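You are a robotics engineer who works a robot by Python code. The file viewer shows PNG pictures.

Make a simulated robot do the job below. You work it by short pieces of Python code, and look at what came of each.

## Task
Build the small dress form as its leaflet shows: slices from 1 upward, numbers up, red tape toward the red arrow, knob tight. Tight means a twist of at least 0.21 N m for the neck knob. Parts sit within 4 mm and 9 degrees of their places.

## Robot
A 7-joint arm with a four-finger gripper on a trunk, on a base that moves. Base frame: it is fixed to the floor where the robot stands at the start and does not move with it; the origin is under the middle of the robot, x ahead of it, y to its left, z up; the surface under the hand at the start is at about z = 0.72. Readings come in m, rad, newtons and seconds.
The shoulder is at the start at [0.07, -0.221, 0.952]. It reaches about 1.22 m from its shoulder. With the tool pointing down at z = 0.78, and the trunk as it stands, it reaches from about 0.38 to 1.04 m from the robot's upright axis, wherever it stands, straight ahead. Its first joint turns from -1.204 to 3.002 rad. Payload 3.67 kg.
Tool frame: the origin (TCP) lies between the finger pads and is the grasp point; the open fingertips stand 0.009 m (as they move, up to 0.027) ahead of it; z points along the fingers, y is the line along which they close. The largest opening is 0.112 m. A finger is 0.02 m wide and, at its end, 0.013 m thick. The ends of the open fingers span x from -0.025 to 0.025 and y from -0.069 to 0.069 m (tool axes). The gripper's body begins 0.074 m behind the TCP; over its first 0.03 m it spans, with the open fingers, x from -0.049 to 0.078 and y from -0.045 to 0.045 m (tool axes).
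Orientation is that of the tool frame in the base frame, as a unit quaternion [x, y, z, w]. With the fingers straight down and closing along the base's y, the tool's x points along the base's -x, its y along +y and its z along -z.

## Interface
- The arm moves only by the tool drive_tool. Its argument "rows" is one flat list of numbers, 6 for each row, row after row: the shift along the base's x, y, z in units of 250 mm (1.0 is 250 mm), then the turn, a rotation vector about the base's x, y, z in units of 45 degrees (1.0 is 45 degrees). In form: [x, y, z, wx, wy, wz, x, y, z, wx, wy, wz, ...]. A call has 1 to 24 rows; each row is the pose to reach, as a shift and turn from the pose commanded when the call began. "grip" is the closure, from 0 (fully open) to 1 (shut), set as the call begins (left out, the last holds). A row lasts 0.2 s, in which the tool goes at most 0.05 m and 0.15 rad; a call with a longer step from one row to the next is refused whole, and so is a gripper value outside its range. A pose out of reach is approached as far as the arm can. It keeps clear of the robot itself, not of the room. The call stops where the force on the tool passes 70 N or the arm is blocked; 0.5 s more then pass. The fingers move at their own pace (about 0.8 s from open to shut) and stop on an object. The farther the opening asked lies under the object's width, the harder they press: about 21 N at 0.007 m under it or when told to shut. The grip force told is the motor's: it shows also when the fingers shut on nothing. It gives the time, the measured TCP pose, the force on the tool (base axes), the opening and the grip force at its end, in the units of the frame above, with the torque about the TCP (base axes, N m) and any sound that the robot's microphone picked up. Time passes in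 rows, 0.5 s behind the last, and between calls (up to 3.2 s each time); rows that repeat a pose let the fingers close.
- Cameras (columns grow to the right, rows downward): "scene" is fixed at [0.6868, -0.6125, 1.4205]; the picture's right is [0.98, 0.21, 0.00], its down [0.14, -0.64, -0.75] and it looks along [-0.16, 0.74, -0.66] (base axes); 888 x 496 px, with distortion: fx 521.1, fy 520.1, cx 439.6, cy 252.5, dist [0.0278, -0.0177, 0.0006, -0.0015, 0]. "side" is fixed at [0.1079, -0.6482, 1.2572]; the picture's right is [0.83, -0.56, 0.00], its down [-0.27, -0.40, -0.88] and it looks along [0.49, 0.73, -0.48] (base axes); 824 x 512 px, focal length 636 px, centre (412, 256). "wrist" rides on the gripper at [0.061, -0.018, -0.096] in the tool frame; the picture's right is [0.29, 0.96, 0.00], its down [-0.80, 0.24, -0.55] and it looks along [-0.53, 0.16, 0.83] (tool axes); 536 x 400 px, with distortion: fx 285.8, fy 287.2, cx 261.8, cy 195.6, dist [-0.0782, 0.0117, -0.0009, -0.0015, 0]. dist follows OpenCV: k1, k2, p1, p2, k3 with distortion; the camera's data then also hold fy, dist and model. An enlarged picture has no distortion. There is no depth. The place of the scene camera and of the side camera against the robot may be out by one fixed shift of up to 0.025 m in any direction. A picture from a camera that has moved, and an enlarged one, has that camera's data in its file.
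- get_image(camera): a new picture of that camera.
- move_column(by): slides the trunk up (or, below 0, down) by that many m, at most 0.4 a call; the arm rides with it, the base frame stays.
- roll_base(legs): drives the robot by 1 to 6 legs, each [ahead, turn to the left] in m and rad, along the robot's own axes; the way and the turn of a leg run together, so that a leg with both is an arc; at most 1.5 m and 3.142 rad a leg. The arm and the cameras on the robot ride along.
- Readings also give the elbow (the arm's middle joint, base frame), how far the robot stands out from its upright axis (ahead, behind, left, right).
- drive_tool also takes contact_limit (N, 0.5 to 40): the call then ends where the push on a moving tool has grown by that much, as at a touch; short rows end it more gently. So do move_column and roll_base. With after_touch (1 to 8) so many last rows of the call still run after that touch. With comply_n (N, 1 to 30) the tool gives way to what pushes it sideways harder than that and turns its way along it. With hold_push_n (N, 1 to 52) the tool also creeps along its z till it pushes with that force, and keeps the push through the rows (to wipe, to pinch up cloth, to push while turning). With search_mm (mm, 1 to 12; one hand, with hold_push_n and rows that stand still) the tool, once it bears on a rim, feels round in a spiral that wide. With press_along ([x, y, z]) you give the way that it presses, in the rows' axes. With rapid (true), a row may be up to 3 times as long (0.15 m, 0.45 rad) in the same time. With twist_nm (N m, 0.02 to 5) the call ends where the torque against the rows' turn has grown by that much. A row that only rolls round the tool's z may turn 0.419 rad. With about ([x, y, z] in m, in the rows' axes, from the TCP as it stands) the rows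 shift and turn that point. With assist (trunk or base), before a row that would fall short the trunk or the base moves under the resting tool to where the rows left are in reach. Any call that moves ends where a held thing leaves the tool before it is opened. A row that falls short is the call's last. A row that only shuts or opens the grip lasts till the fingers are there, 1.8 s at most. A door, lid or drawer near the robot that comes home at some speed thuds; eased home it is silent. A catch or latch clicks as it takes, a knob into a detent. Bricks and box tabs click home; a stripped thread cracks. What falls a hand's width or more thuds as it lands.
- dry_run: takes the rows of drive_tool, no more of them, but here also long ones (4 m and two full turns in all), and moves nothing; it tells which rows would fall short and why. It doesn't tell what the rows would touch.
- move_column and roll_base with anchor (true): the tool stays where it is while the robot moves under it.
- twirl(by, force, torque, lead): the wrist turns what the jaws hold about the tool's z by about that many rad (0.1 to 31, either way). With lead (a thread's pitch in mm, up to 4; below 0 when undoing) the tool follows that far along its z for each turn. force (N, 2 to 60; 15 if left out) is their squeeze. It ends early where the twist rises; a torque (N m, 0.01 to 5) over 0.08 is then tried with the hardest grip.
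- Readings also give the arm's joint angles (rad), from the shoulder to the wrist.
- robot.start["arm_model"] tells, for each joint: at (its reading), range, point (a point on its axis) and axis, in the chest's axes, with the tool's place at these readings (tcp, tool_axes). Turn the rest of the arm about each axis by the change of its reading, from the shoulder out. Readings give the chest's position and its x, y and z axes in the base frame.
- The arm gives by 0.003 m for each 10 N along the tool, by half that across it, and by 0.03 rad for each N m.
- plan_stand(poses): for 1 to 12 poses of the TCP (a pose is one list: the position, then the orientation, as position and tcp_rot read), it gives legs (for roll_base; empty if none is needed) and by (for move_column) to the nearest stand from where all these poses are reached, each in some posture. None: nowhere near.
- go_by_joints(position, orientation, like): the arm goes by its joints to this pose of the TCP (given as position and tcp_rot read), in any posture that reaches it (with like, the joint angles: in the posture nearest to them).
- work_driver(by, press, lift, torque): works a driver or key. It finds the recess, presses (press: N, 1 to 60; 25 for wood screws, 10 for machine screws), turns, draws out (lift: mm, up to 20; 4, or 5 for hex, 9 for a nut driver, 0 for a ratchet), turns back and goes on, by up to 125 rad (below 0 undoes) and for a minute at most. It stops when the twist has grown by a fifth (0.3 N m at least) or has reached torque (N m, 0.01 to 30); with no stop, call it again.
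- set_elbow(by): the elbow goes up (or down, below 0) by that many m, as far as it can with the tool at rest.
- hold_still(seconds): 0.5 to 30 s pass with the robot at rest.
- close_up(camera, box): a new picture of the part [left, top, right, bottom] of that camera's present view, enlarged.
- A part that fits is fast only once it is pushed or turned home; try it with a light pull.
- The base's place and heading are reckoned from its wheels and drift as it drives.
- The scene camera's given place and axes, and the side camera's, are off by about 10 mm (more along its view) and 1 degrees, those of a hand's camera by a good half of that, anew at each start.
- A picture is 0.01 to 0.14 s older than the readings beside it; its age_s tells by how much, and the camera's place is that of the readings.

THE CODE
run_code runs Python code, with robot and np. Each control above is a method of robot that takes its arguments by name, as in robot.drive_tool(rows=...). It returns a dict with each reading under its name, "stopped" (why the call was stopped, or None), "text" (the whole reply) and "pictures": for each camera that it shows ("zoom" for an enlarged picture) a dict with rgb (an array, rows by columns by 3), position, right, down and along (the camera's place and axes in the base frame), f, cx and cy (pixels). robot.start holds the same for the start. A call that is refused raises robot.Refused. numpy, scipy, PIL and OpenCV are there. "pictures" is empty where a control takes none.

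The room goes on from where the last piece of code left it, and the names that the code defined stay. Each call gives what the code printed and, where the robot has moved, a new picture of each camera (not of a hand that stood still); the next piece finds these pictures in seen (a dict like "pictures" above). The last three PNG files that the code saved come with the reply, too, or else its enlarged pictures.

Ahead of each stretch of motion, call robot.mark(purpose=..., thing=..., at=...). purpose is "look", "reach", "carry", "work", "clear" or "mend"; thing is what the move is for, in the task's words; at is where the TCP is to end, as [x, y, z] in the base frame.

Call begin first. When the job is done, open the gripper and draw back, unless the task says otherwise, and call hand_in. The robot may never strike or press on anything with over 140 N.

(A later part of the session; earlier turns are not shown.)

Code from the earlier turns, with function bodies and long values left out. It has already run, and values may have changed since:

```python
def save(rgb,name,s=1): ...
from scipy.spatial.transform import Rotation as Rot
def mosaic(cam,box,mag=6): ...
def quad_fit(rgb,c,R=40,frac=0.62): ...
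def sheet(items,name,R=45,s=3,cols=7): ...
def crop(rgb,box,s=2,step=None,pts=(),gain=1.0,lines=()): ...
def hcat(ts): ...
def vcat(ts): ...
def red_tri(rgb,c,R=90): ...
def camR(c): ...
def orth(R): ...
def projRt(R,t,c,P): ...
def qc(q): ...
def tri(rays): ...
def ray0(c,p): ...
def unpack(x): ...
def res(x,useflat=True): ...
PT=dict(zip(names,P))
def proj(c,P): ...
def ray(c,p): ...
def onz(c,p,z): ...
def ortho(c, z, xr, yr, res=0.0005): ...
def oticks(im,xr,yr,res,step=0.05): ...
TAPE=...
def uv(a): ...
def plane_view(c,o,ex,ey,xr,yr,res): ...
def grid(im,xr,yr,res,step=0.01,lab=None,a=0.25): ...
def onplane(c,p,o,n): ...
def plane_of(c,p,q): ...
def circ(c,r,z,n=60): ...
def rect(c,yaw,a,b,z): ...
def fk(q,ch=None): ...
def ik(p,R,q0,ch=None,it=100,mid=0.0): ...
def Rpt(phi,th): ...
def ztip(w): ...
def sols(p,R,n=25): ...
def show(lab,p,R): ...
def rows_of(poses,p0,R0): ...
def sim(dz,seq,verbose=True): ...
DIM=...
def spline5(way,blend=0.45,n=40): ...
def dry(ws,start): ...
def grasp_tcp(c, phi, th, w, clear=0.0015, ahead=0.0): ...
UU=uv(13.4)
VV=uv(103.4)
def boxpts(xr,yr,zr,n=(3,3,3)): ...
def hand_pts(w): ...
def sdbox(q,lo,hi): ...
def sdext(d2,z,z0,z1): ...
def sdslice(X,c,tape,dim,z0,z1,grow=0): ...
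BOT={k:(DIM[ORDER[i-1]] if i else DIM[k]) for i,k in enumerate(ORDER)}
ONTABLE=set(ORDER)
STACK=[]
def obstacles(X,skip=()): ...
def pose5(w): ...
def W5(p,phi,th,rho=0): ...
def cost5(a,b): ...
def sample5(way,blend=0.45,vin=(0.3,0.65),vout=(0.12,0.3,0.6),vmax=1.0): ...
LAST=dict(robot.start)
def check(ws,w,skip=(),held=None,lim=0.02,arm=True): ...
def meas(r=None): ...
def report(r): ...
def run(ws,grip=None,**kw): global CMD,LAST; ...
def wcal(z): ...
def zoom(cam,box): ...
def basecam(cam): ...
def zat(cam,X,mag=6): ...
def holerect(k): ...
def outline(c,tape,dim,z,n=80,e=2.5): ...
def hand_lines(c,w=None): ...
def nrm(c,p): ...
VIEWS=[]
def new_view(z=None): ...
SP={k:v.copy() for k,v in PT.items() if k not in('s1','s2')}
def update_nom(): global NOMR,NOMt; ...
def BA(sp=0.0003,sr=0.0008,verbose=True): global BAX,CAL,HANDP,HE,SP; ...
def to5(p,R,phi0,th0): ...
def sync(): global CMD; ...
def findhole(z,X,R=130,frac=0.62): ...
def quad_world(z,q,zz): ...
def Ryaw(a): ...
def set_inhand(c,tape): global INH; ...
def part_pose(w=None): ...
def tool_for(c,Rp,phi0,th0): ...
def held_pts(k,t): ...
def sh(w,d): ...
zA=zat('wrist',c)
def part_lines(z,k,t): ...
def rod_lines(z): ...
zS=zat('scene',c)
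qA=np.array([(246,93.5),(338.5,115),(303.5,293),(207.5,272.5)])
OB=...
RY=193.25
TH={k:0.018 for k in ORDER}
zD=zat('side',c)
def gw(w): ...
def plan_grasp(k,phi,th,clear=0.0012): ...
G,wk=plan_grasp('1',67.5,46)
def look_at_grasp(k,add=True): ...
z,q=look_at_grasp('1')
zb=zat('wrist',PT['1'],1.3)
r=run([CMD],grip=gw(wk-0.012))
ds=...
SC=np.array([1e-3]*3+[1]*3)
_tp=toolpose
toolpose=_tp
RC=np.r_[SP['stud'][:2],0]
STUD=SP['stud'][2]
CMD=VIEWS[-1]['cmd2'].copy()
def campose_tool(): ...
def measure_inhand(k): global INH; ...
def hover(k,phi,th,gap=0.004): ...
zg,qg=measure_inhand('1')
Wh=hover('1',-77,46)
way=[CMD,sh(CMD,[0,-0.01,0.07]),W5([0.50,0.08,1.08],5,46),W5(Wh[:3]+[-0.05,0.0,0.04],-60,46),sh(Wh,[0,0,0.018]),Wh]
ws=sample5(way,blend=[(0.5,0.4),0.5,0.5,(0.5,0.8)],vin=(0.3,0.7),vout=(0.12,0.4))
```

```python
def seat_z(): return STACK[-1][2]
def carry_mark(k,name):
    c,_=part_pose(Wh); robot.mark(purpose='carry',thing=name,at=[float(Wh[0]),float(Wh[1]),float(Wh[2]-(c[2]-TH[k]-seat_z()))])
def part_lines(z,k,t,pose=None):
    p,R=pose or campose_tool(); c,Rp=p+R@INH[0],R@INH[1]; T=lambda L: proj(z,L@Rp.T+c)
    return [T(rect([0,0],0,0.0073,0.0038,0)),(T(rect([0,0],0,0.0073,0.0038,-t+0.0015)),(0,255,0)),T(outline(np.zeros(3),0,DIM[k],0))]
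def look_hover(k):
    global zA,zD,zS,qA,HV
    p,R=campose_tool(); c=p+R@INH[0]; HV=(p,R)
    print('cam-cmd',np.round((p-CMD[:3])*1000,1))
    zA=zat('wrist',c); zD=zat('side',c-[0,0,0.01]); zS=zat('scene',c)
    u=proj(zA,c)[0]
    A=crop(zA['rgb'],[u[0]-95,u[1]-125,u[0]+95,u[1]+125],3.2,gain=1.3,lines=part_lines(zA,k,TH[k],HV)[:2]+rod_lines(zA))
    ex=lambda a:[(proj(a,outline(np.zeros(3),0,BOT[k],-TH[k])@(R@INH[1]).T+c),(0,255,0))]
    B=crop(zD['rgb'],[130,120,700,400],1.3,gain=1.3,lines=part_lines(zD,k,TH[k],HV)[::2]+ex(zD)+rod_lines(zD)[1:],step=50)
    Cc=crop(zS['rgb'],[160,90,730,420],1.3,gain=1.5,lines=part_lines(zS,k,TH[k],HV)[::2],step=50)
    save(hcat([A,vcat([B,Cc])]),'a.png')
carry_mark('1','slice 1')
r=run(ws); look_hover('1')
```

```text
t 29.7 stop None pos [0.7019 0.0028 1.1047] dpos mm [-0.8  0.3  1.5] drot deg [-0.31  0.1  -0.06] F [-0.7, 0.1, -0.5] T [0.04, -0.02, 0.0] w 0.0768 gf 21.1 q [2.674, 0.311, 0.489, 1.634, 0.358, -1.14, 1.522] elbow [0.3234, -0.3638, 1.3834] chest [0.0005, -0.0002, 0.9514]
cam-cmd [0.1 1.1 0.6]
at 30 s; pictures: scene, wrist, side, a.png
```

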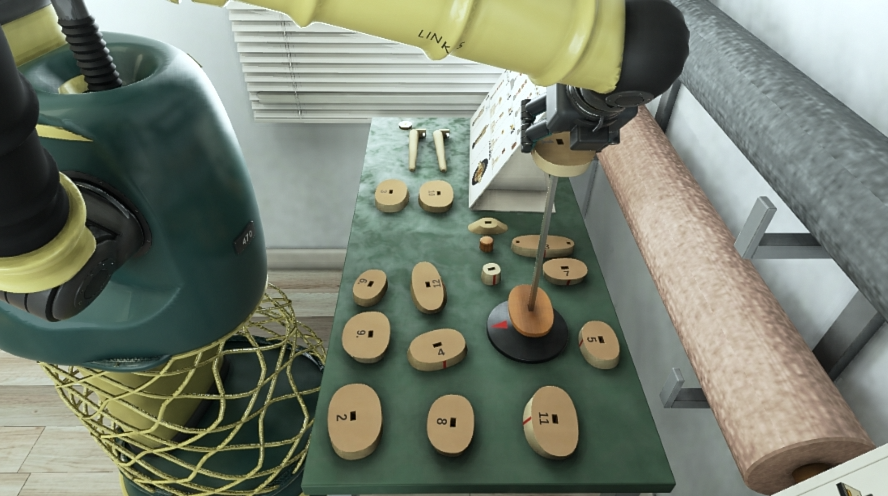

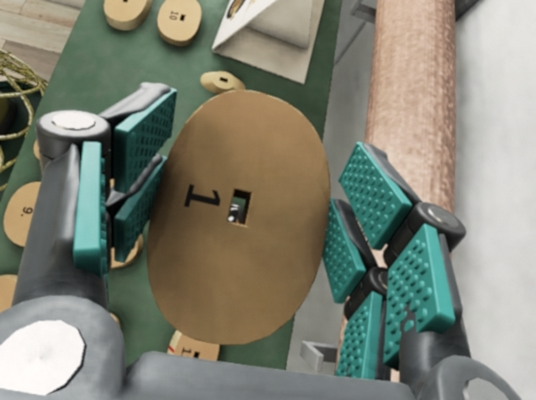

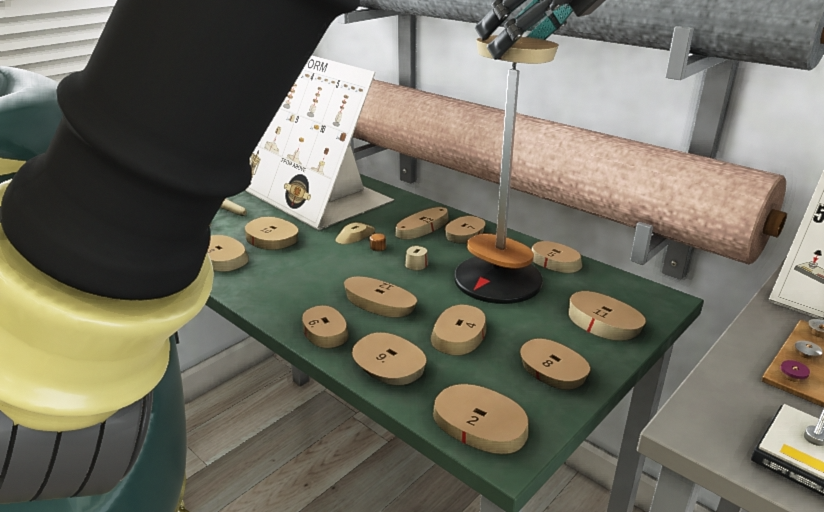

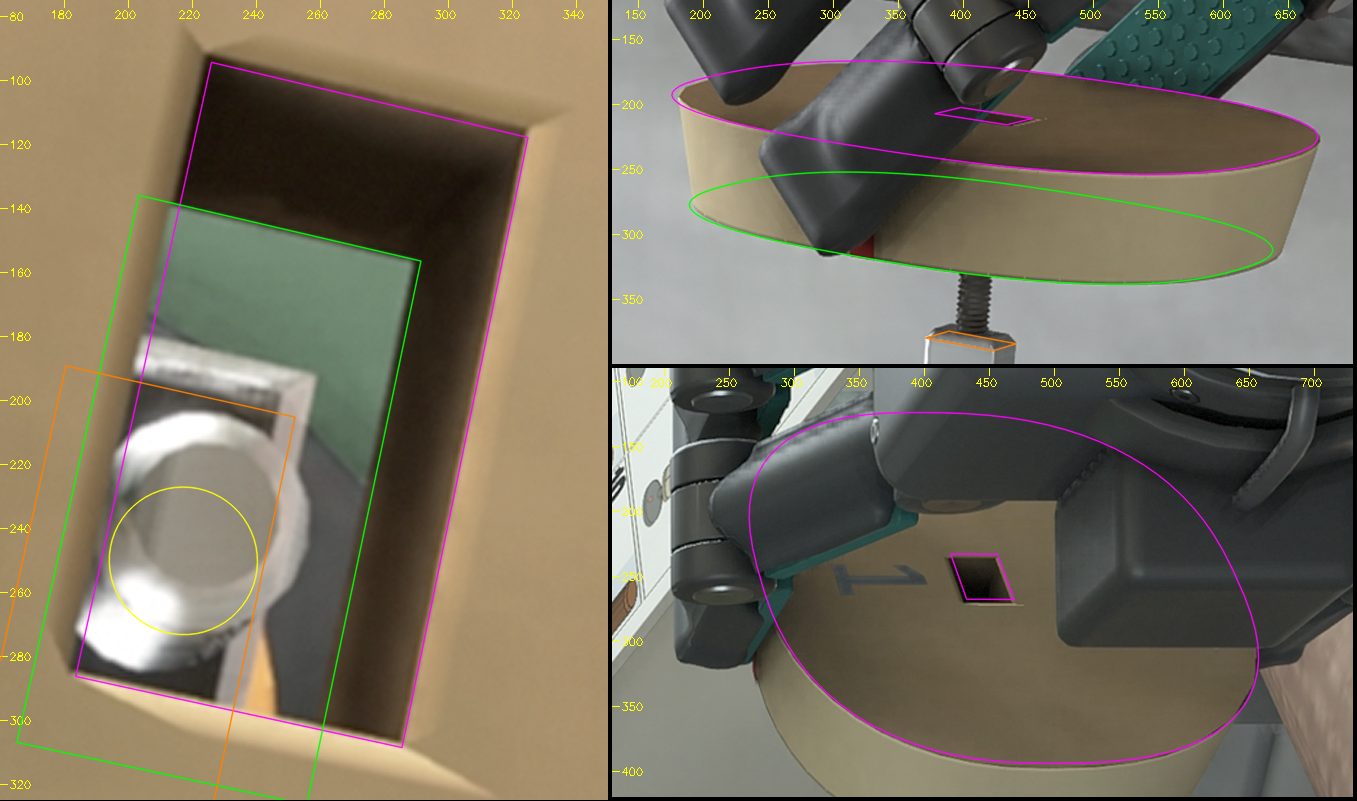

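```python
RZ=SP['r1'][2]
def correction(k,rodpx,botpx,sgn=(1,1)):
    p,R=HV; c=p+R@INH[0]; Rp=R@INH[1]
    rod=onz(zA,rodpx,RZ)-sgn[0]*0.00352*UU-sgn[1]*0.00703*VV
    zb=c[2]-TH[k]+0.0015
    hb=onz(zA,botpx,zb)-sgn[0]*0.0038*UU-sgn[1]*0.0073*VV
    hm=c+Rp@[0,0,-TH[k]+0.0015]
    d=rod-(0.65*hb+0.35*hm); d[2]=0
    print('rod-map',np.round((rod-RC)[:2]*1000,2),'bottom-model',np.round((hb-hm)[:2]*1000,2),'corr',np.round(d*1000,2))
    return d
def insert(k,d,dang=(0,0,0),seat=True,lim=4):
    global CMD
    p,R=HV; zb=0.5*((p+R@INH[0])[2]+part_pose()[0][2])-TH[k]   # underside now
    g=zb-STUD; w0=CMD.copy(); w0[3:]+=dang
    if np.any(dang):
        w0[:3]+=(pose5(CMD)[1]-pose5(w0)[1])@(INH[0]+INH[1]@[0,0,-TH[k]])
    tot=zb-seat_z()-0.0003
    steps=[s for s in (0.001,0.003,g+0.002,g+0.006,g+0.0095,g+0.012,g+0.0145,g+0.017,g+0.0205,g+0.025,g+0.03) if s<tot-0.002]
    r=run([sh(w0,d+[0,0,-s]) for s in steps],contact_limit=lim)
    if r['stopped'] or 'touch' in r['text']:
        print(r['text']); sync(); return False
    if np.hypot(*r['force'][:2])>3: print('side force'); return False
    if seat:
        Wd=sh(w0,d+[0,0,-tot])
        ws=sample5([CMD,Wd],vmax=0.55,vin=(0.25,0.55),vout=(0.05,0.15,0.35,0.7))
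        r=run(ws)
        if r['stopped']: sync(); return False
        STACK.append((k,seat_z(),seat_z()+TH[k]))
    return True
d=correction('1',(259,192.5),(289,157.5))
ok=insert('1',d); print(ok)
def look_stack():
    z=zat('side',np.r_[RC[:2],seat_z()-0.01]); 
    L=[proj(z,outline(RC,RY,DIM[STACK[-1][0]],seat_z()))]
    zt=zat('side',SP['stud']); u=proj(zt,SP['stud'])[0]
    save(hcat([crop(z['rgb'],[100,80,724,450],1.4,gain=1.3,lines=L,step=0),crop(zt['rgb'],[u[0]-50,u[1]-20,u[0]+50,u[1]+110],4,lines=rod_lines(zt),step=0)]),'b.png')
look_stack()
```

```text
rod-map [0.09 1.37] bottom-model [-0.1  -0.19] corr [0.22 0.53 0.  ]
t 32.3 stop None pos [0.7023 0.0026 1.0699] dpos mm [-0.6 -0.4  1. ] drot deg [-0.23  0.03 -0.09] F [0.2, 0.3, 0.3] T [0.01, -0.01, 0.01] w 0.0768 gf 20.5 q [2.649, 0.316, 0.483, 1.674, 0.356, -1.089, 1.487] elbow [0.3345, -0.3681, 1.3755] chest [0.0005, -0.0003, 0.9514]
t 35.4 stop None pos [0.7024 0.0026 0.8147] dpos mm [-0.5 -0.4  1. ] drot deg [-0.16  0.11 -0.06] F [0.4, 0.7, -0.8] T [-0.01, 0.04, 0.0] w 0.0768 gf 21.1 q [2.346, 0.346, 0.473, 1.82, 0.339, -0.752, 1.229] elbow [0.4448, -0.3793, 1.2754] chest [0.0006, -0.0012, 0.9517]
True
at 35 s; pictures: scene, wrist, side, b.png
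```

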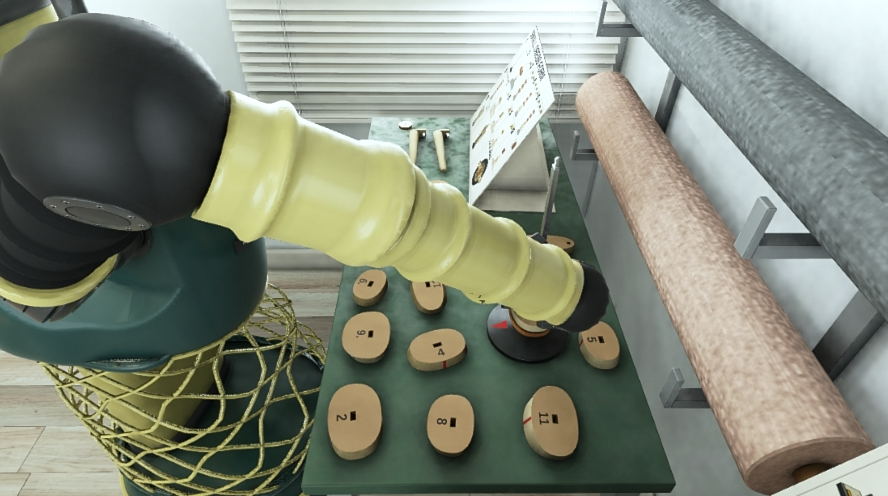

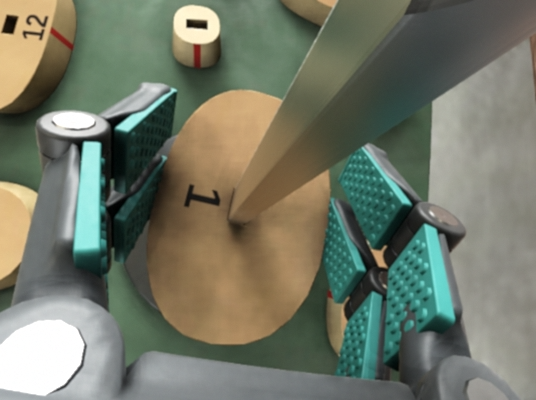

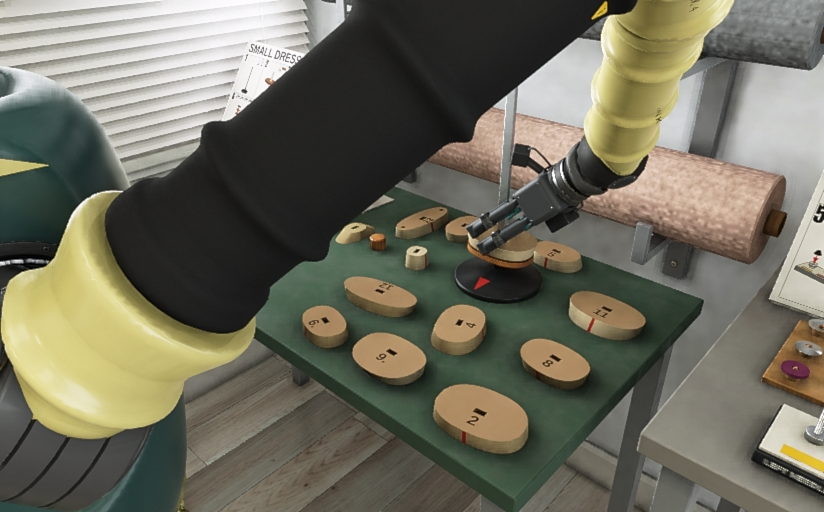

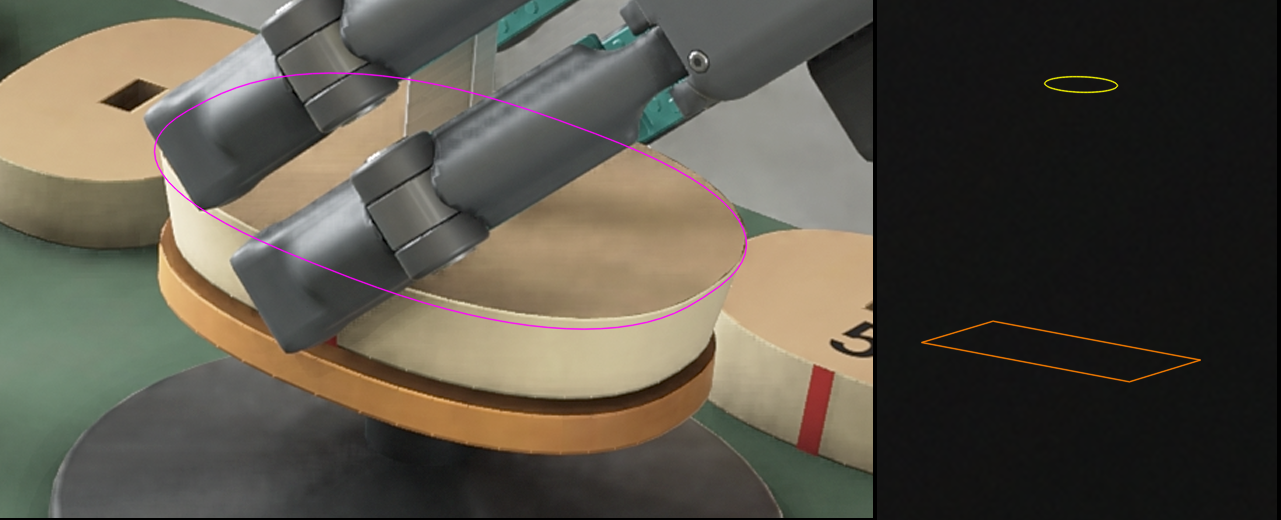

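```python
NAME={**{str(i):'slice %d'%i for i in range(1,14)},'P':'base plate','S':'shoulder piece','N':'neck'}
def release(w):
    robot.mark(purpose='clear',thing=NAME[STACK[-1][0]],at=[float(x) for x in CMD[:3]])
    r=run([CMD],grip=gw(w)); assert r['width']>w-0.004 and not r['stopped']
def run_long(ws,**kw):
    ws=list(ws)
    while ws:
        r=run(ws[:24],**kw); ws=ws[24:]
        assert not r['stopped'] and 'short' not in r['text'], r['text']
    return r
def reach_path(k,phi,th,mids=(),extra=0.014,back=0.10,pre=(0,0,0.05),clear=0.0012,wopen=None):
    global G,wk,wo,WS
    G,wk=plan_grasp(k,phi,th,clear); wo=wopen or max(wk+extra,LAST['width']+0.008)
    h=uv(CMD[3])*np.sign(CMD[4])
    way=[CMD,sh(CMD,h*back+[0,0,0.03])]+list(mids)+[sh(G,pre),G]
    WS=sample5(way,blend=[(0.4,0.5)]+[0.5]*len(mids)+[(0.5,0.55)],vin=(0.3,0.7),vout=(0.1,0.3,0.65))
    return check(WS,wo,lim=0.025)
def do_pick(k):
    global zg,qg
    release(wo)
    robot.mark(purpose='reach',thing=NAME[k],at=[float(x) for x in G[:3]])
    r=run_long(WS); assert np.linalg.norm(r['force'])<3
    z,q=look_at_grasp(k); e=quad_world(z,q,PT[k][2])[0]-PT[k]; assert np.linalg.norm(e)<0.004
    r=run([CMD],grip=gw(wk-0.014)); print('width',r['width'],'expected',wk); assert abs(r['width']-wk)<0.004
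    zg,qg=measure_inhand(k); ONTABLE.discard(k)
def carry_path(k,th,mids=None,lift=(0,0,0.07),phi=-77):
    global Wh,WS
    Wh=hover(k,phi,th)
    if mids is None:
        d=CMD[:3]-Wh[:3]; d[2]=0; n=np.linalg.norm(d); d*=min(1,0.12/n)
        mids=[np.r_[Wh[:3]+d+[0,0,0.025],Wh[3:]+(CMD[3:]-Wh[3:])*0.15]]
    way=[CMD,sh(CMD,lift)]+list(mids)+[sh(Wh,[0,0,0.02]),Wh]
    WS=sample5(way,blend=[(0.5,0.4)]+[0.5]*len(mids)+[(0.5,0.8)],vin=(0.3,0.7),vout=(0.12,0.4))
    return check(WS,wk,held=held_pts(k,TH[k]),lim=0.025)
def do_carry(k):
    carry_mark(k,NAME[k]); r=run_long(WS); assert abs(r['width']-wk)<0.005; look_hover(k)
m=reach_path('2',TAPE['2']+90-360,46,mids=[W5([0.56,-0.20,0.85],-72,46)]); assert m>0.002
t=dry(WS,pose5(CMD)); print(t); assert 'every' in t
do_pick('2')
m=carry_path('2',46); assert m>0.001
do_carry('2')
```

```text
rows 12 | table 4mm(finger@12.0), stack 1 6mm(finger@0.2), on 2 7mm(finger@12.0), stack P 8mm(finger@0.2), rod 14mm(camera@0.2) | q [ 2.65  0.76  0.03  2.27 -0.04 -0.77  1.01]
every row is in reach
t 36.0 stop None pos [0.7033 0.0042 0.8141] dpos mm [0.4 1.2 0.4] drot deg [-0.16  0.11 -0.06] F [-0.1, -0.1, -0.2] T [-0.01, -0.02, -0.03] w 0.0908 gf 0.0 q [2.346, 0.346, 0.473, 1.82, 0.339, -0.75, 1.229] elbow [0.4482, -0.3806, 1.274] chest [0.0006, -0.0012, 0.9518]
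t 38.9 stop None pos [ 0.4705 -0.2293  0.7547] dpos mm [-1.5 -0.  -0.5] drot deg [-0.09 -0.31  0.  ] F [0.2, -0.8, 0.3] T [-0.02, 0.0, 0.0] w 0.0908 gf 0.0 q [2.655, 0.745, 0.016, 2.279, -0.016, -0.768, 0.991] elbow [0.2837, -0.5741, 1.274] chest [-0.0001, -0.0005, 0.9523]
cam-cmd [-0.1  0.4  0.6]
hole-map mm [-0.37 -0.2   0.  ] yaw err -0.11 size 14.64 7.71
t 39.5 stop None pos [ 0.4709 -0.2287  0.755 ] dpos mm [-1.1  0.6 -0.2] drot deg [-0.09 -0.31  0.  ] F [-0.4, 0.0, 0.5] T [-0.01, 0.0, 0.0] w 0.0776 gf 20.8 q [2.655, 0.744, 0.016, 2.279, -0.016, -0.768, 0.991] elbow [0.2826, -0.5731, 1.2722] chest [-0.0, -0.0006, 0.9523]
width 0.0776 expected 0.07719999999999999
in hand [-0.0137 -0.0032  0.01  ] tape 201.61 size 14.63 7.71
rows 14 | table 3mm(held@0.2), rod 4mm(held@14.0) | q [ 2.65  0.35  0.53  1.63  0.3  -1.13  1.55]
t 42.7 stop None pos [0.702  0.0017 1.1049] dpos mm [-0.7 -0.7  1.5] drot deg [ 0.12 -0.12 -0.03] F [0.5, 0.0, -1.3] T [0.02, -0.01, -0.01] w 0.0776 gf 21.0 q [2.69, 0.281, 0.449, 1.635, 0.408, -1.154, 1.471] elbow [0.3185, -0.3518, 1.3876] chest [0.0001, -0.0004, 0.9523]
cam-cmd [-1.1 -0.   1.1]
at 43 s; pictures: scene, wrist, side, a.png
```

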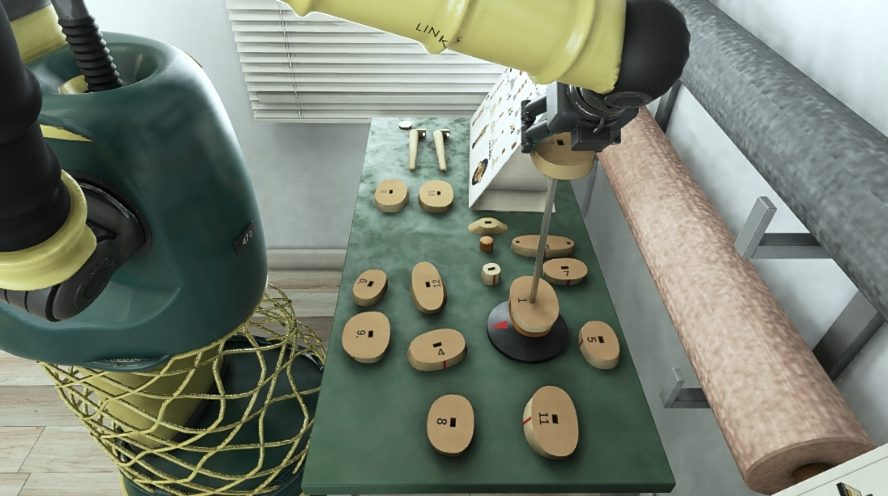

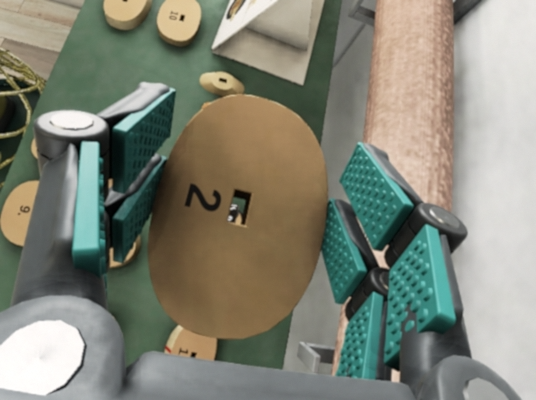

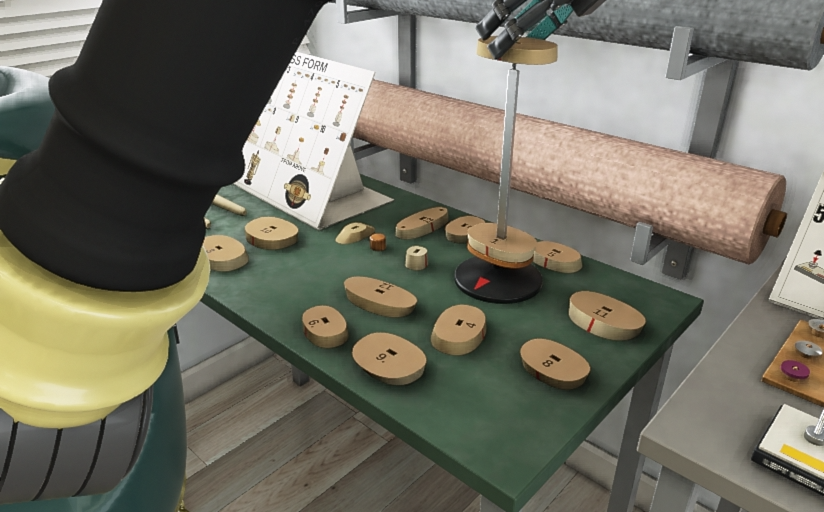

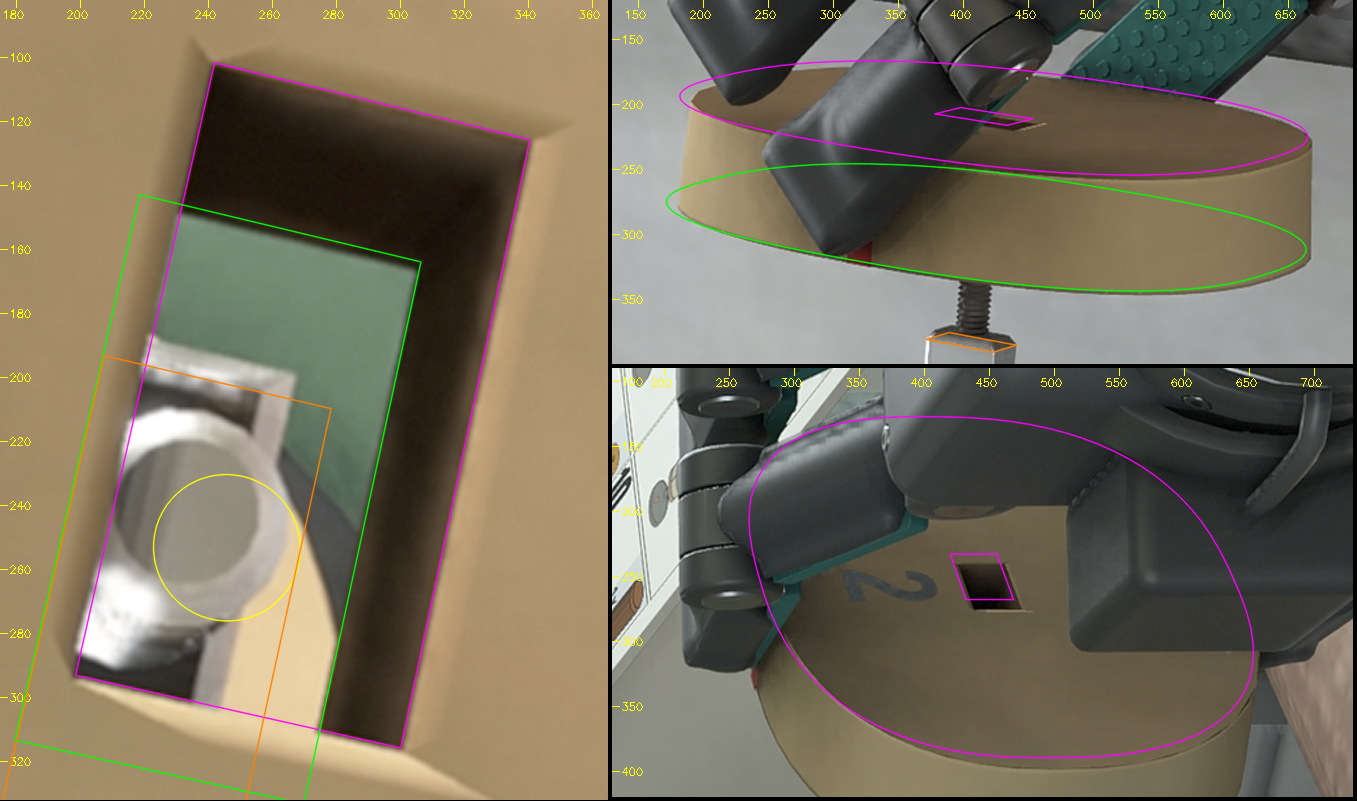

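```python
def report(r):
    p,R=meas(r); pc,Rc=pose5(CMD)
    print('t',r['time_s'],'stop',r['stopped'],'dpos',np.round((p-pc)*1000,1),'drot %.1f'%np.degrees(Rot.from_matrix(R@Rc.T).magnitude()),'F',r['force'],'w',r['width'],'gf',r['gripper_force'],'q',np.round(r['joint angles'],1),'ch %.3f'%r['chest position'][2])
    for l in r['text'].split('\n'):
        if any(s in l for s in ('sound','heard','thud','click','short','slip','left the','touch')): print('  !!',l)
d=correction('2',(267.5,199),(305.5,166.5))
ok=insert('2',d); assert ok
m=reach_path('3',TAPE['3']+90-360,46,mids=[W5([0.56,-0.10,0.87],-78,46),W5([0.50,0.15,0.87],-79,46)]); assert m>0.002
t=dry(WS,pose5(CMD)); print(t); assert 'every' in t
do_pick('3')
m=carry_path('3',46); assert m>0.001
t=dry(WS,pose5(CMD)); print(t); assert 'every' in t
do_carry('3')
```

```text
rod-map [-1.37  0.42] bottom-model [ 0.06 -0.26] corr [-0.34  0.57  0.  ]
t 45.3 stop None dpos [-1.1  1.1  0. ] drot 0.2 F [0.6, -2.3, -1.1] w 0.0776 gf 20.8 q [ 2.7  0.3  0.4  1.7  0.4 -1.1  1.4] ch 0.952
t 48.2 stop None dpos [-1.2  0.2  0.1] drot 0.1 F [0.9, -2.8, 1.3] w 0.0776 gf 20.6 q [ 2.4  0.3  0.4  1.8  0.4 -0.8  1.2] ch 0.952
rows 19 | on 10 1mm(finger@18.0), table 4mm(finger@19.0), stack 2 6mm(finger@0.5), on 3 7mm(finger@19.0), stack 1 8mm(finger@0.2), rod 14mm(camera@0.2), stack P 24mm(finger@0.2) | q [ 2.13 -0.02  1.08  2.23  0.63  0.21  1.35]
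Traceback (most recent call last):
  File "code38", line 9, in <module>
    m=reach_path('3',TAPE['3']+90-360,46,mids=[W5([0.56,-0.10,0.87],-78,46),W5([0.50,0.15,0.87],-79,46)]); assert m>0.002
                                                                                                                  ^^^^^^^
AssertionError
at 48 s; pictures: scene, wrist, side
```

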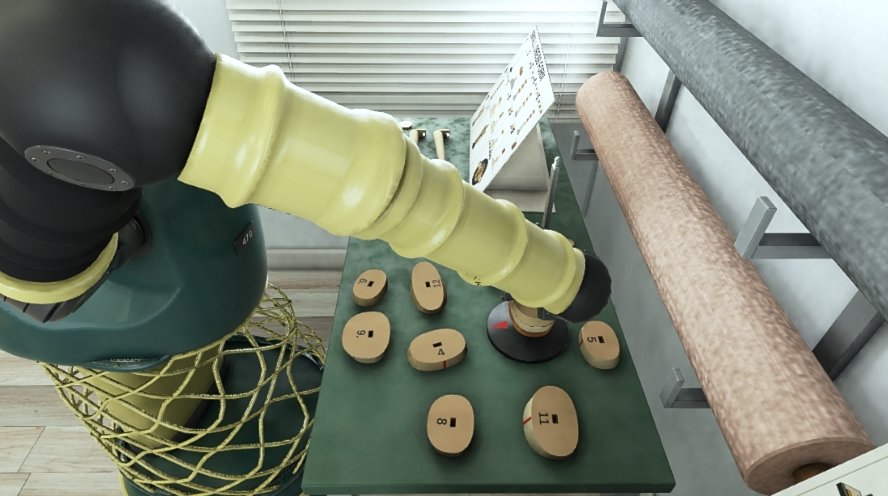

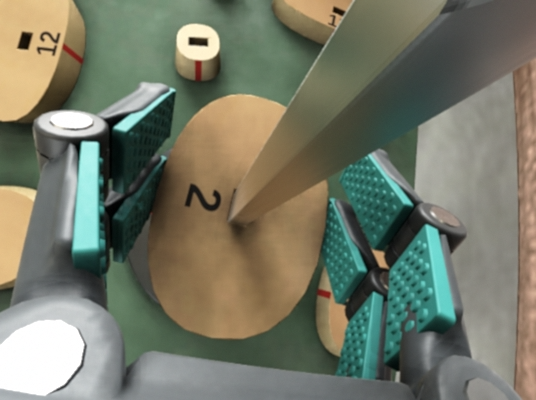

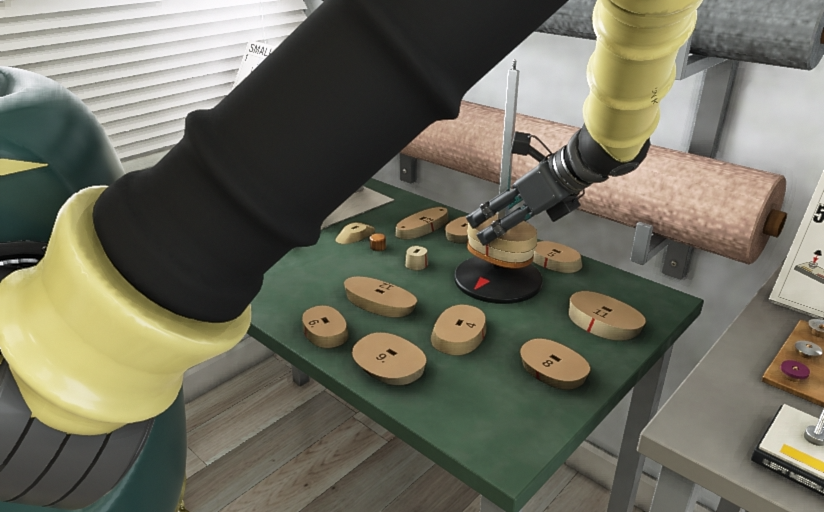

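```python
def insert(k,d,dang=(0,0,0),seat=True,lim=4,short=0.0):
    global CMD
    p,R=HV; zb=part_pose()[0][2]-TH[k]+0.3*(p[2]-CMD[2])   # underside now
    g=zb-STUD; w0=CMD.copy(); w0[3:]+=dang
    if np.any(dang):
        w0[:3]+=(pose5(CMD)[1]-pose5(w0)[1])@(INH[0]+INH[1]@[0,0,-TH[k]])
    tot=zb-seat_z()-0.0002-short
    steps=[s for s in (0.001,0.003,g+0.002,g+0.006,g+0.0095,g+0.012,g+0.0145,g+0.017,g+0.0205,g+0.025,g+0.03) if s<tot-0.002]
    r=run([sh(w0,d+[0,0,-s]) for s in steps],contact_limit=lim)
    if r['stopped'] or 'touch' in r['text']:
        print(r['text']); sync(); return False
    F=np.r_[r['force'][:2],0]; n=np.linalg.norm(F)
    if n>6: print('side force'); return False
    dd=F*(0.00015/n+1/5000) if n>1.2 else 0*F
    if seat:
        Wd=sh(w0,d+dd+[0,0,-tot])
        ws=sample5([sh(CMD,dd),Wd],vmax=0.55,vin=(0.25,0.55),vout=(0.05,0.15,0.35,0.7))
        r=run(ws)
        if r['stopped']: sync(); return False
        STACK.append((k,seat_z(),seat_z()+TH[k]))
    return True
def correction(k,rodpx,botpx,sgn=(1,1)):
    p,R=HV; c=p+R@INH[0]; Rp=R@INH[1]
    ez=0.7*(p[2]-CMD[2])     # trust the commanded height more than the reading
    rod=onz(zA,rodpx,RZ+ez)-sgn[0]*0.00352*UU-sgn[1]*0.00703*VV
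    zb=c[2]-TH[k]+0.0015
    hb=onz(zA,botpx,zb)-sgn[0]*0.0038*UU-sgn[1]*0.0073*VV
    hm=c+Rp@[0,0,-TH[k]+0.0015]
    d=rod-(0.5*hb+0.5*hm); d[2]=0
    print('rod-map',np.round((rod-RC)[:2]*1000,2),'bottom-model',np.round((hb-hm)[:2]*1000,2),'corr',np.round(d*1000,2))
    return d
BA(sp=0.0005,sr=0.001,verbose=False); PT.update(SP); RC=np.r_[SP['stud'][:2],0]; STUD=SP['stud'][2]; RZ=SP['r1'][2]; print(RC,STUD,PT['3'],PT['10'],PT['1'])
m=reach_path('3',TAPE['3']+90-360,46,mids=[W5([0.56,-0.10,0.87],-78,46),W5([0.48,0.17,0.87],-79,46)],wopen=0.0845,pre=(-0.001,0,0.075))
t=dry(WS,pose5(CMD)); print(t)
```

```text
[ 0.7001 -0.0007  0.    ] 1.0646802629669903 [0.3599 0.3235 0.7386] [0.4666 0.3427 0.7386] [0.4519 0.1913 0.7386]
rows 19 | table 3mm(finger@19.0), stack 2 3mm(finger@0.2), on 3 4mm(finger@17.2), on 10 4mm(finger@19.0), stack 1 5mm(finger@0.2), rod 14mm(camera@0.2), stack P 22mm(finger@0.2) | q [ 2.13 -0.02  1.08  2.23  0.63  0.21  1.35]
every row is in reach
at 48 s; pictures: scene, wrist, side
```

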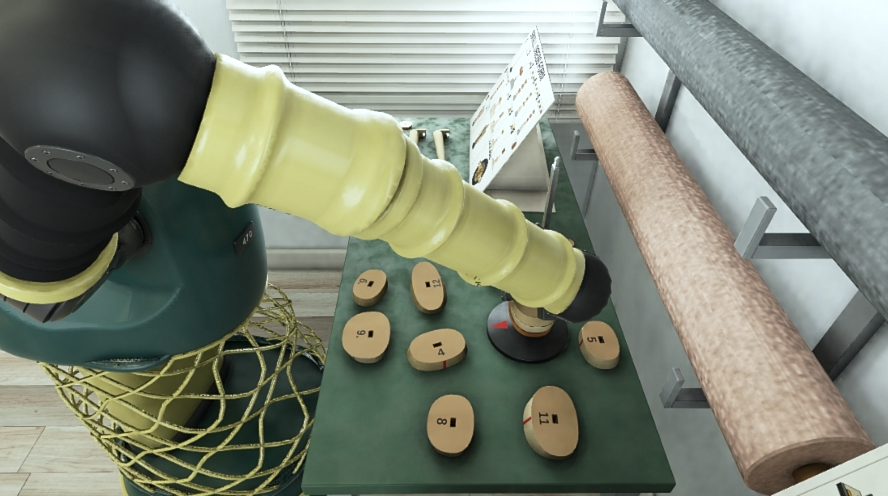

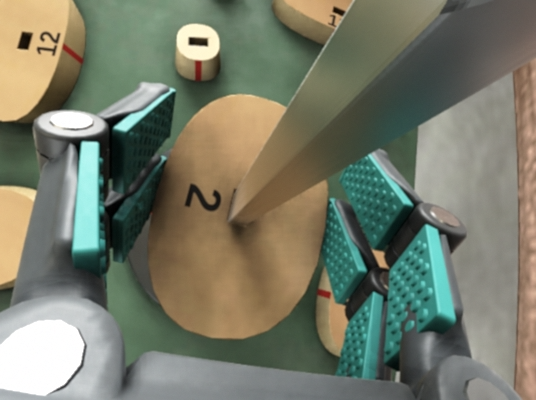

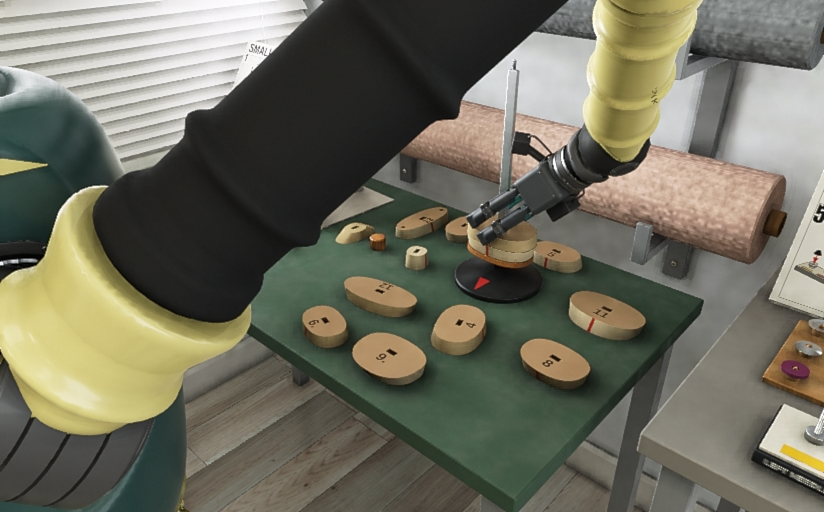

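```python
do_pick('3')
p,R=campose_tool(); HV=(p,R); c=p+R@INH[0]
zb=zat('wrist',c,1.4); u=proj(zg,c)[0]
save(hcat([crop(zg['rgb'],[u[0]-95,u[1]-125,u[0]+95,u[1]+125],2.2,gain=1.8,lines=part_lines(zg,'3',0.018,HV)[:2]),crop(zb['rgb'],[0,0,536,400],1.4,lines=part_lines(zb,'3',0.018,HV)[2:])]),'a.png')
m=carry_path('3',46); print(dry(WS,pose5(CMD)))
```

```text
t 49.0 stop None dpos [-1.1  0.1 -0.1] drot 0.1 F [-0.1, 0.6, 1.4] w 0.0846 gf 0.0 q [ 2.4  0.3  0.4  1.8  0.4 -0.8  1.2] ch 0.952
t 53.2 stop None dpos [0.1 1.5 0.4] drot 0.3 F [0.1, -0.5, -0.2] w 0.0846 gf 0.0 q [ 2.1 -0.   1.1  2.2  0.7  0.2  1.3] ch 0.954
cam-cmd [-0.5 -0.6  0.1]
hole-map mm [-2.13  0.76  0.  ] yaw err -0.24 size 14.93 7.73
t 54.0 stop None dpos [-0.2  1.7  0.4] drot 0.3 F [0.1, 1.2, 0.0] w 0.0756 gf 20.3 q [ 2.1 -0.   1.1  2.2  0.7  0.2  1.3] ch 0.954
width 0.0756 expected 0.0766
in hand [-0.0124 -0.0024  0.0113] tape 189.86 size 14.99 7.74
rows 16 | table 3mm(held@0.2), rod 4mm(held@16.0), on 10 8mm(finger@0.2) | q [ 2.64  0.36  0.56  1.64  0.28 -1.12  1.58]
every row is in reach
at 54 s; pictures: scene, wrist, side, a.png
```

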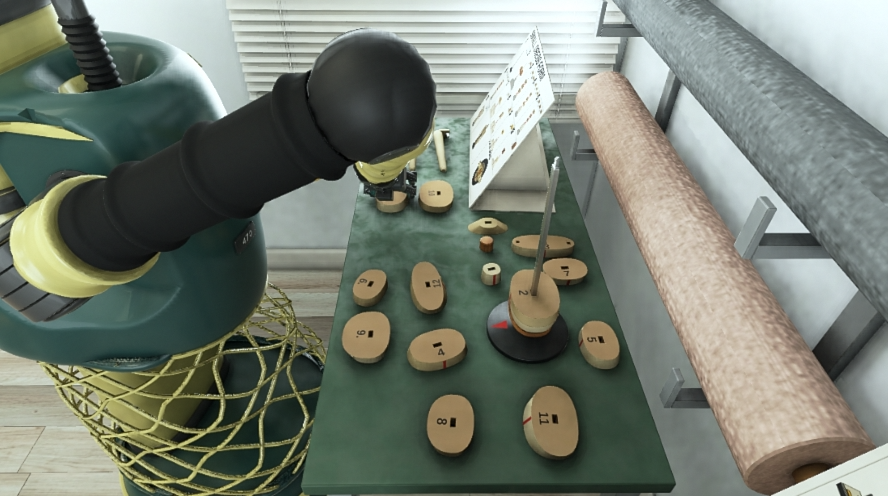

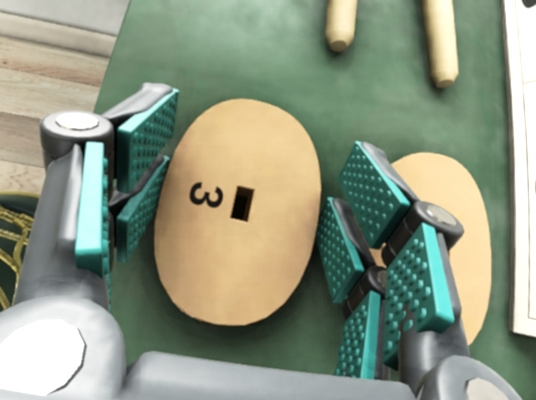

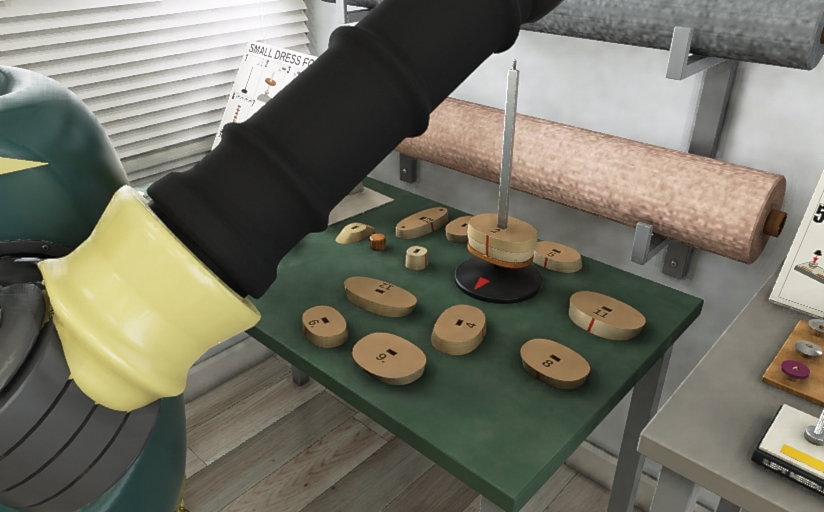

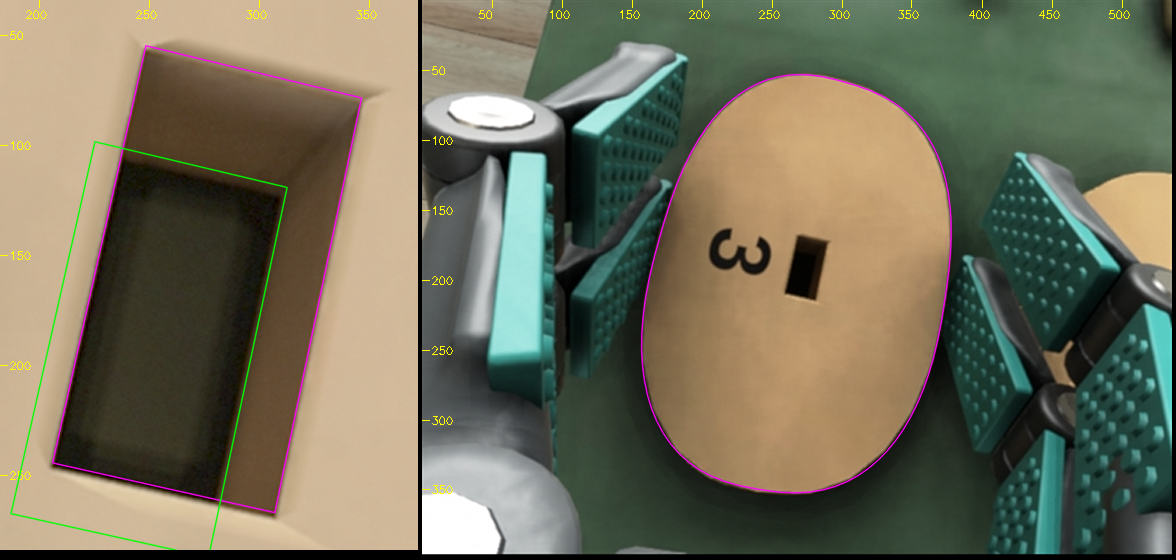

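```python
do_carry('3')
```

```text
t 57.7 stop None dpos [-0.6  0.8  0.5] drot 0.5 F [-0.4, 0.1, -0.8] w 0.0756 gf 21.1 q [ 2.7  0.3  0.4  1.6  0.4 -1.2  1.5] ch 0.953
cam-cmd [-1.8 -0.8  1.5]
at 58 s; pictures: scene, wrist, side, a.png
```

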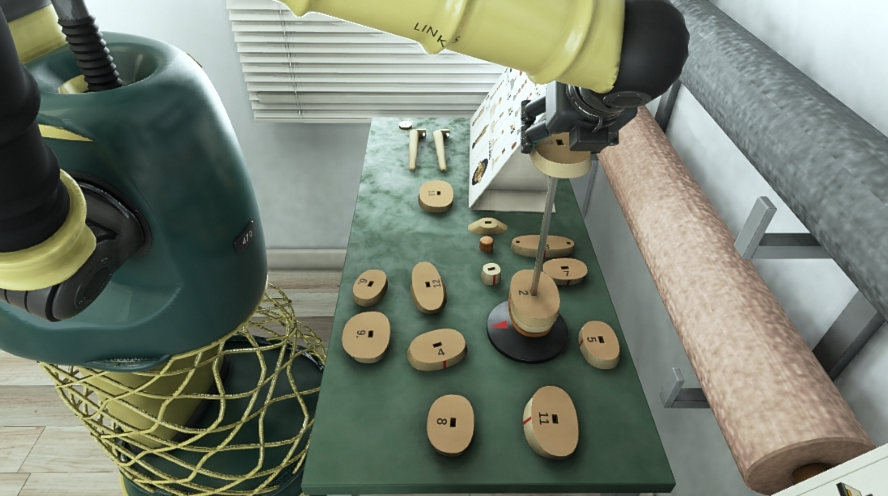

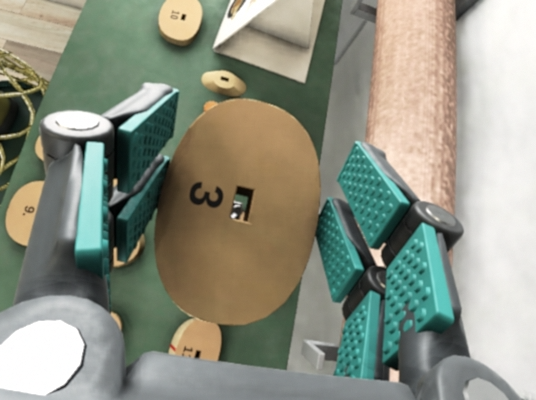

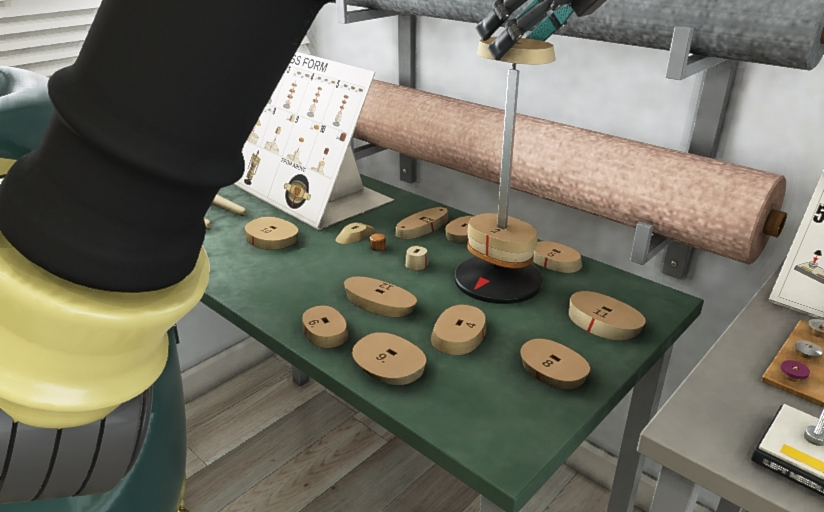

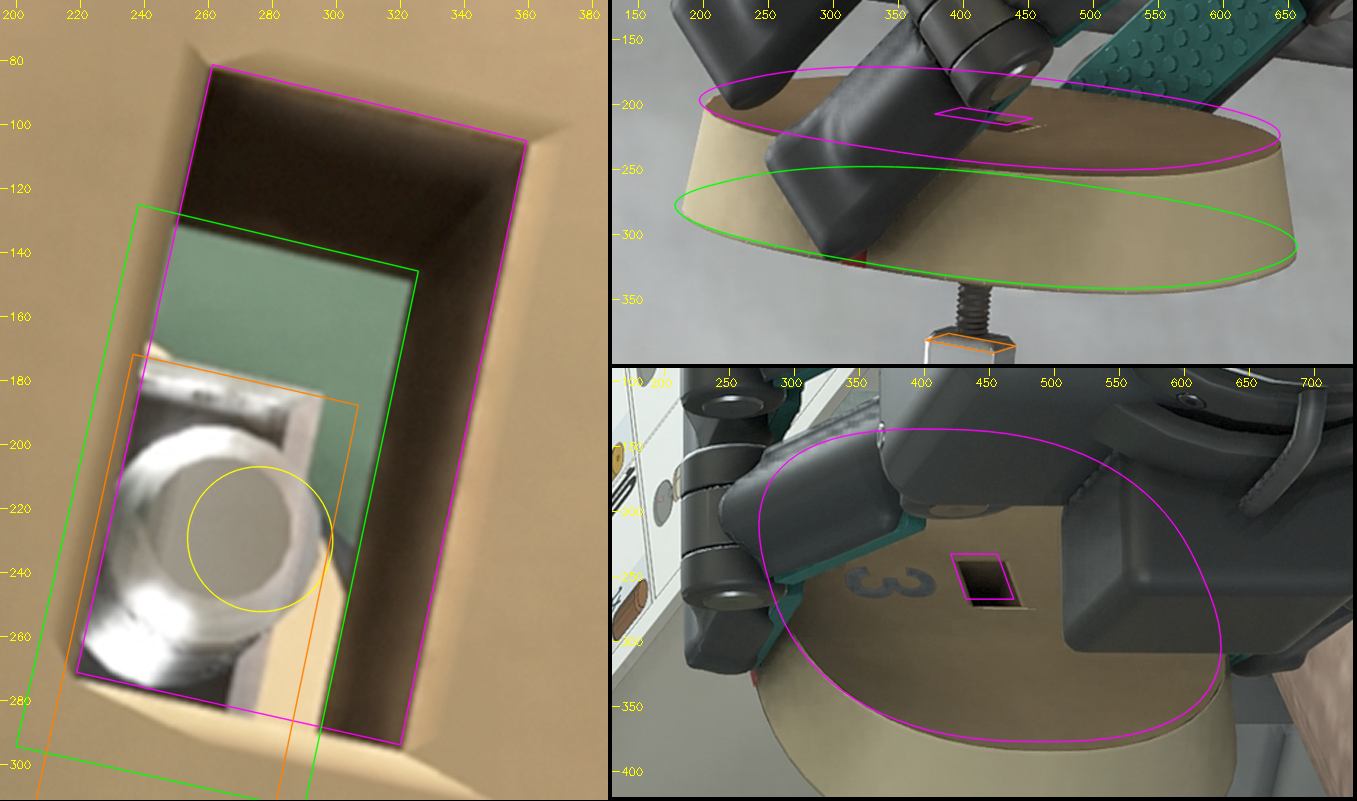

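```python
d=correction('3',(295.5,184),(323.5,149.5))
ok=insert('3',d); assert ok
for th in (-38,-40,-42):
    m=reach_path('4',TAPE['4']+90-360,th,mids=[W5([0.63,-0.13,0.88],-35,0)],pre=(0.012,0.008,0.05),clear=0.0008,wopen=0.085)
    Wp=W5([0.70,0,1.105],-77,th)
    t=dry(list(WS[1::2])+[G,sh(G,[0.015,0.01,0.04]),W5([0.60,-0.03,1.08],-30,th),Wp,sh(Wp,[0,0,-0.24])],pose5(CMD)); print(th,t)
```

```text
rod-map [-1.19 -0.43] bottom-model [ 0.06 -0.41] corr [0.5  0.66 0.  ]
t 60.4 stop None dpos [0.4 0.8 1.7] drot 0.5 F [-0.6, -1.0, -0.4] w 0.0756 gf 20.7 q [ 2.7  0.3  0.4  1.7  0.4 -1.1  1.5] ch 0.953
t 63.2 stop None dpos [-2.   0.1  1.1] drot 0.5 F [-0.6, -0.5, 0.1] w 0.0756 gf 20.7 q [ 2.4  0.3  0.4  1.8  0.4 -0.8  1.2] ch 0.953
rows 22 | stack 3 4mm(finger@0.2), table 4mm(finger@22.0), stack 2 5mm(finger@0.2), on 4 7mm(finger@20.5), rod 16mm(camera@0.2), on 12 20mm(finger@22.0), stack 1 22mm(finger@0.2) | q [ 2.69 -0.25  0.1   2.5  -0.66  0.61  0.39]
-38 every row is in reach
rows 23 | table 3mm(finger@23.0), stack 3 4mm(finger@0.2), stack 2 5mm(finger@0.2), on 4 7mm(finger@21.2), rod 16mm(camera@0.2), on 12 20mm(finger@23.0), stack 1 22mm(finger@0.2) | q [ 2.68 -0.25  0.1   2.51 -0.63  0.66  0.35]
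-40 every row is in reach
rows 23 | table 3mm(finger@23.0), stack 3 4mm(finger@0.2), stack 2 5mm(finger@0.2), on 4 7mm(finger@21.2), rod 16mm(camera@0.2), on 12 20mm(finger@23.0), stack 1 22mm(finger@0.2) | q [ 2.67 -0.25  0.09  2.51 -0.6   0.71  0.32]
-42 would fall short: row 11, 12 (row 11: joint 4 at its end (1 is at the shoulder); short by 0.021 m and 0.035 rad; another posture of the arm reaches the last pose; with assist the robot looks for a place from which the rows are in reach)
at 63 s; pictures: scene, wrist, side
```

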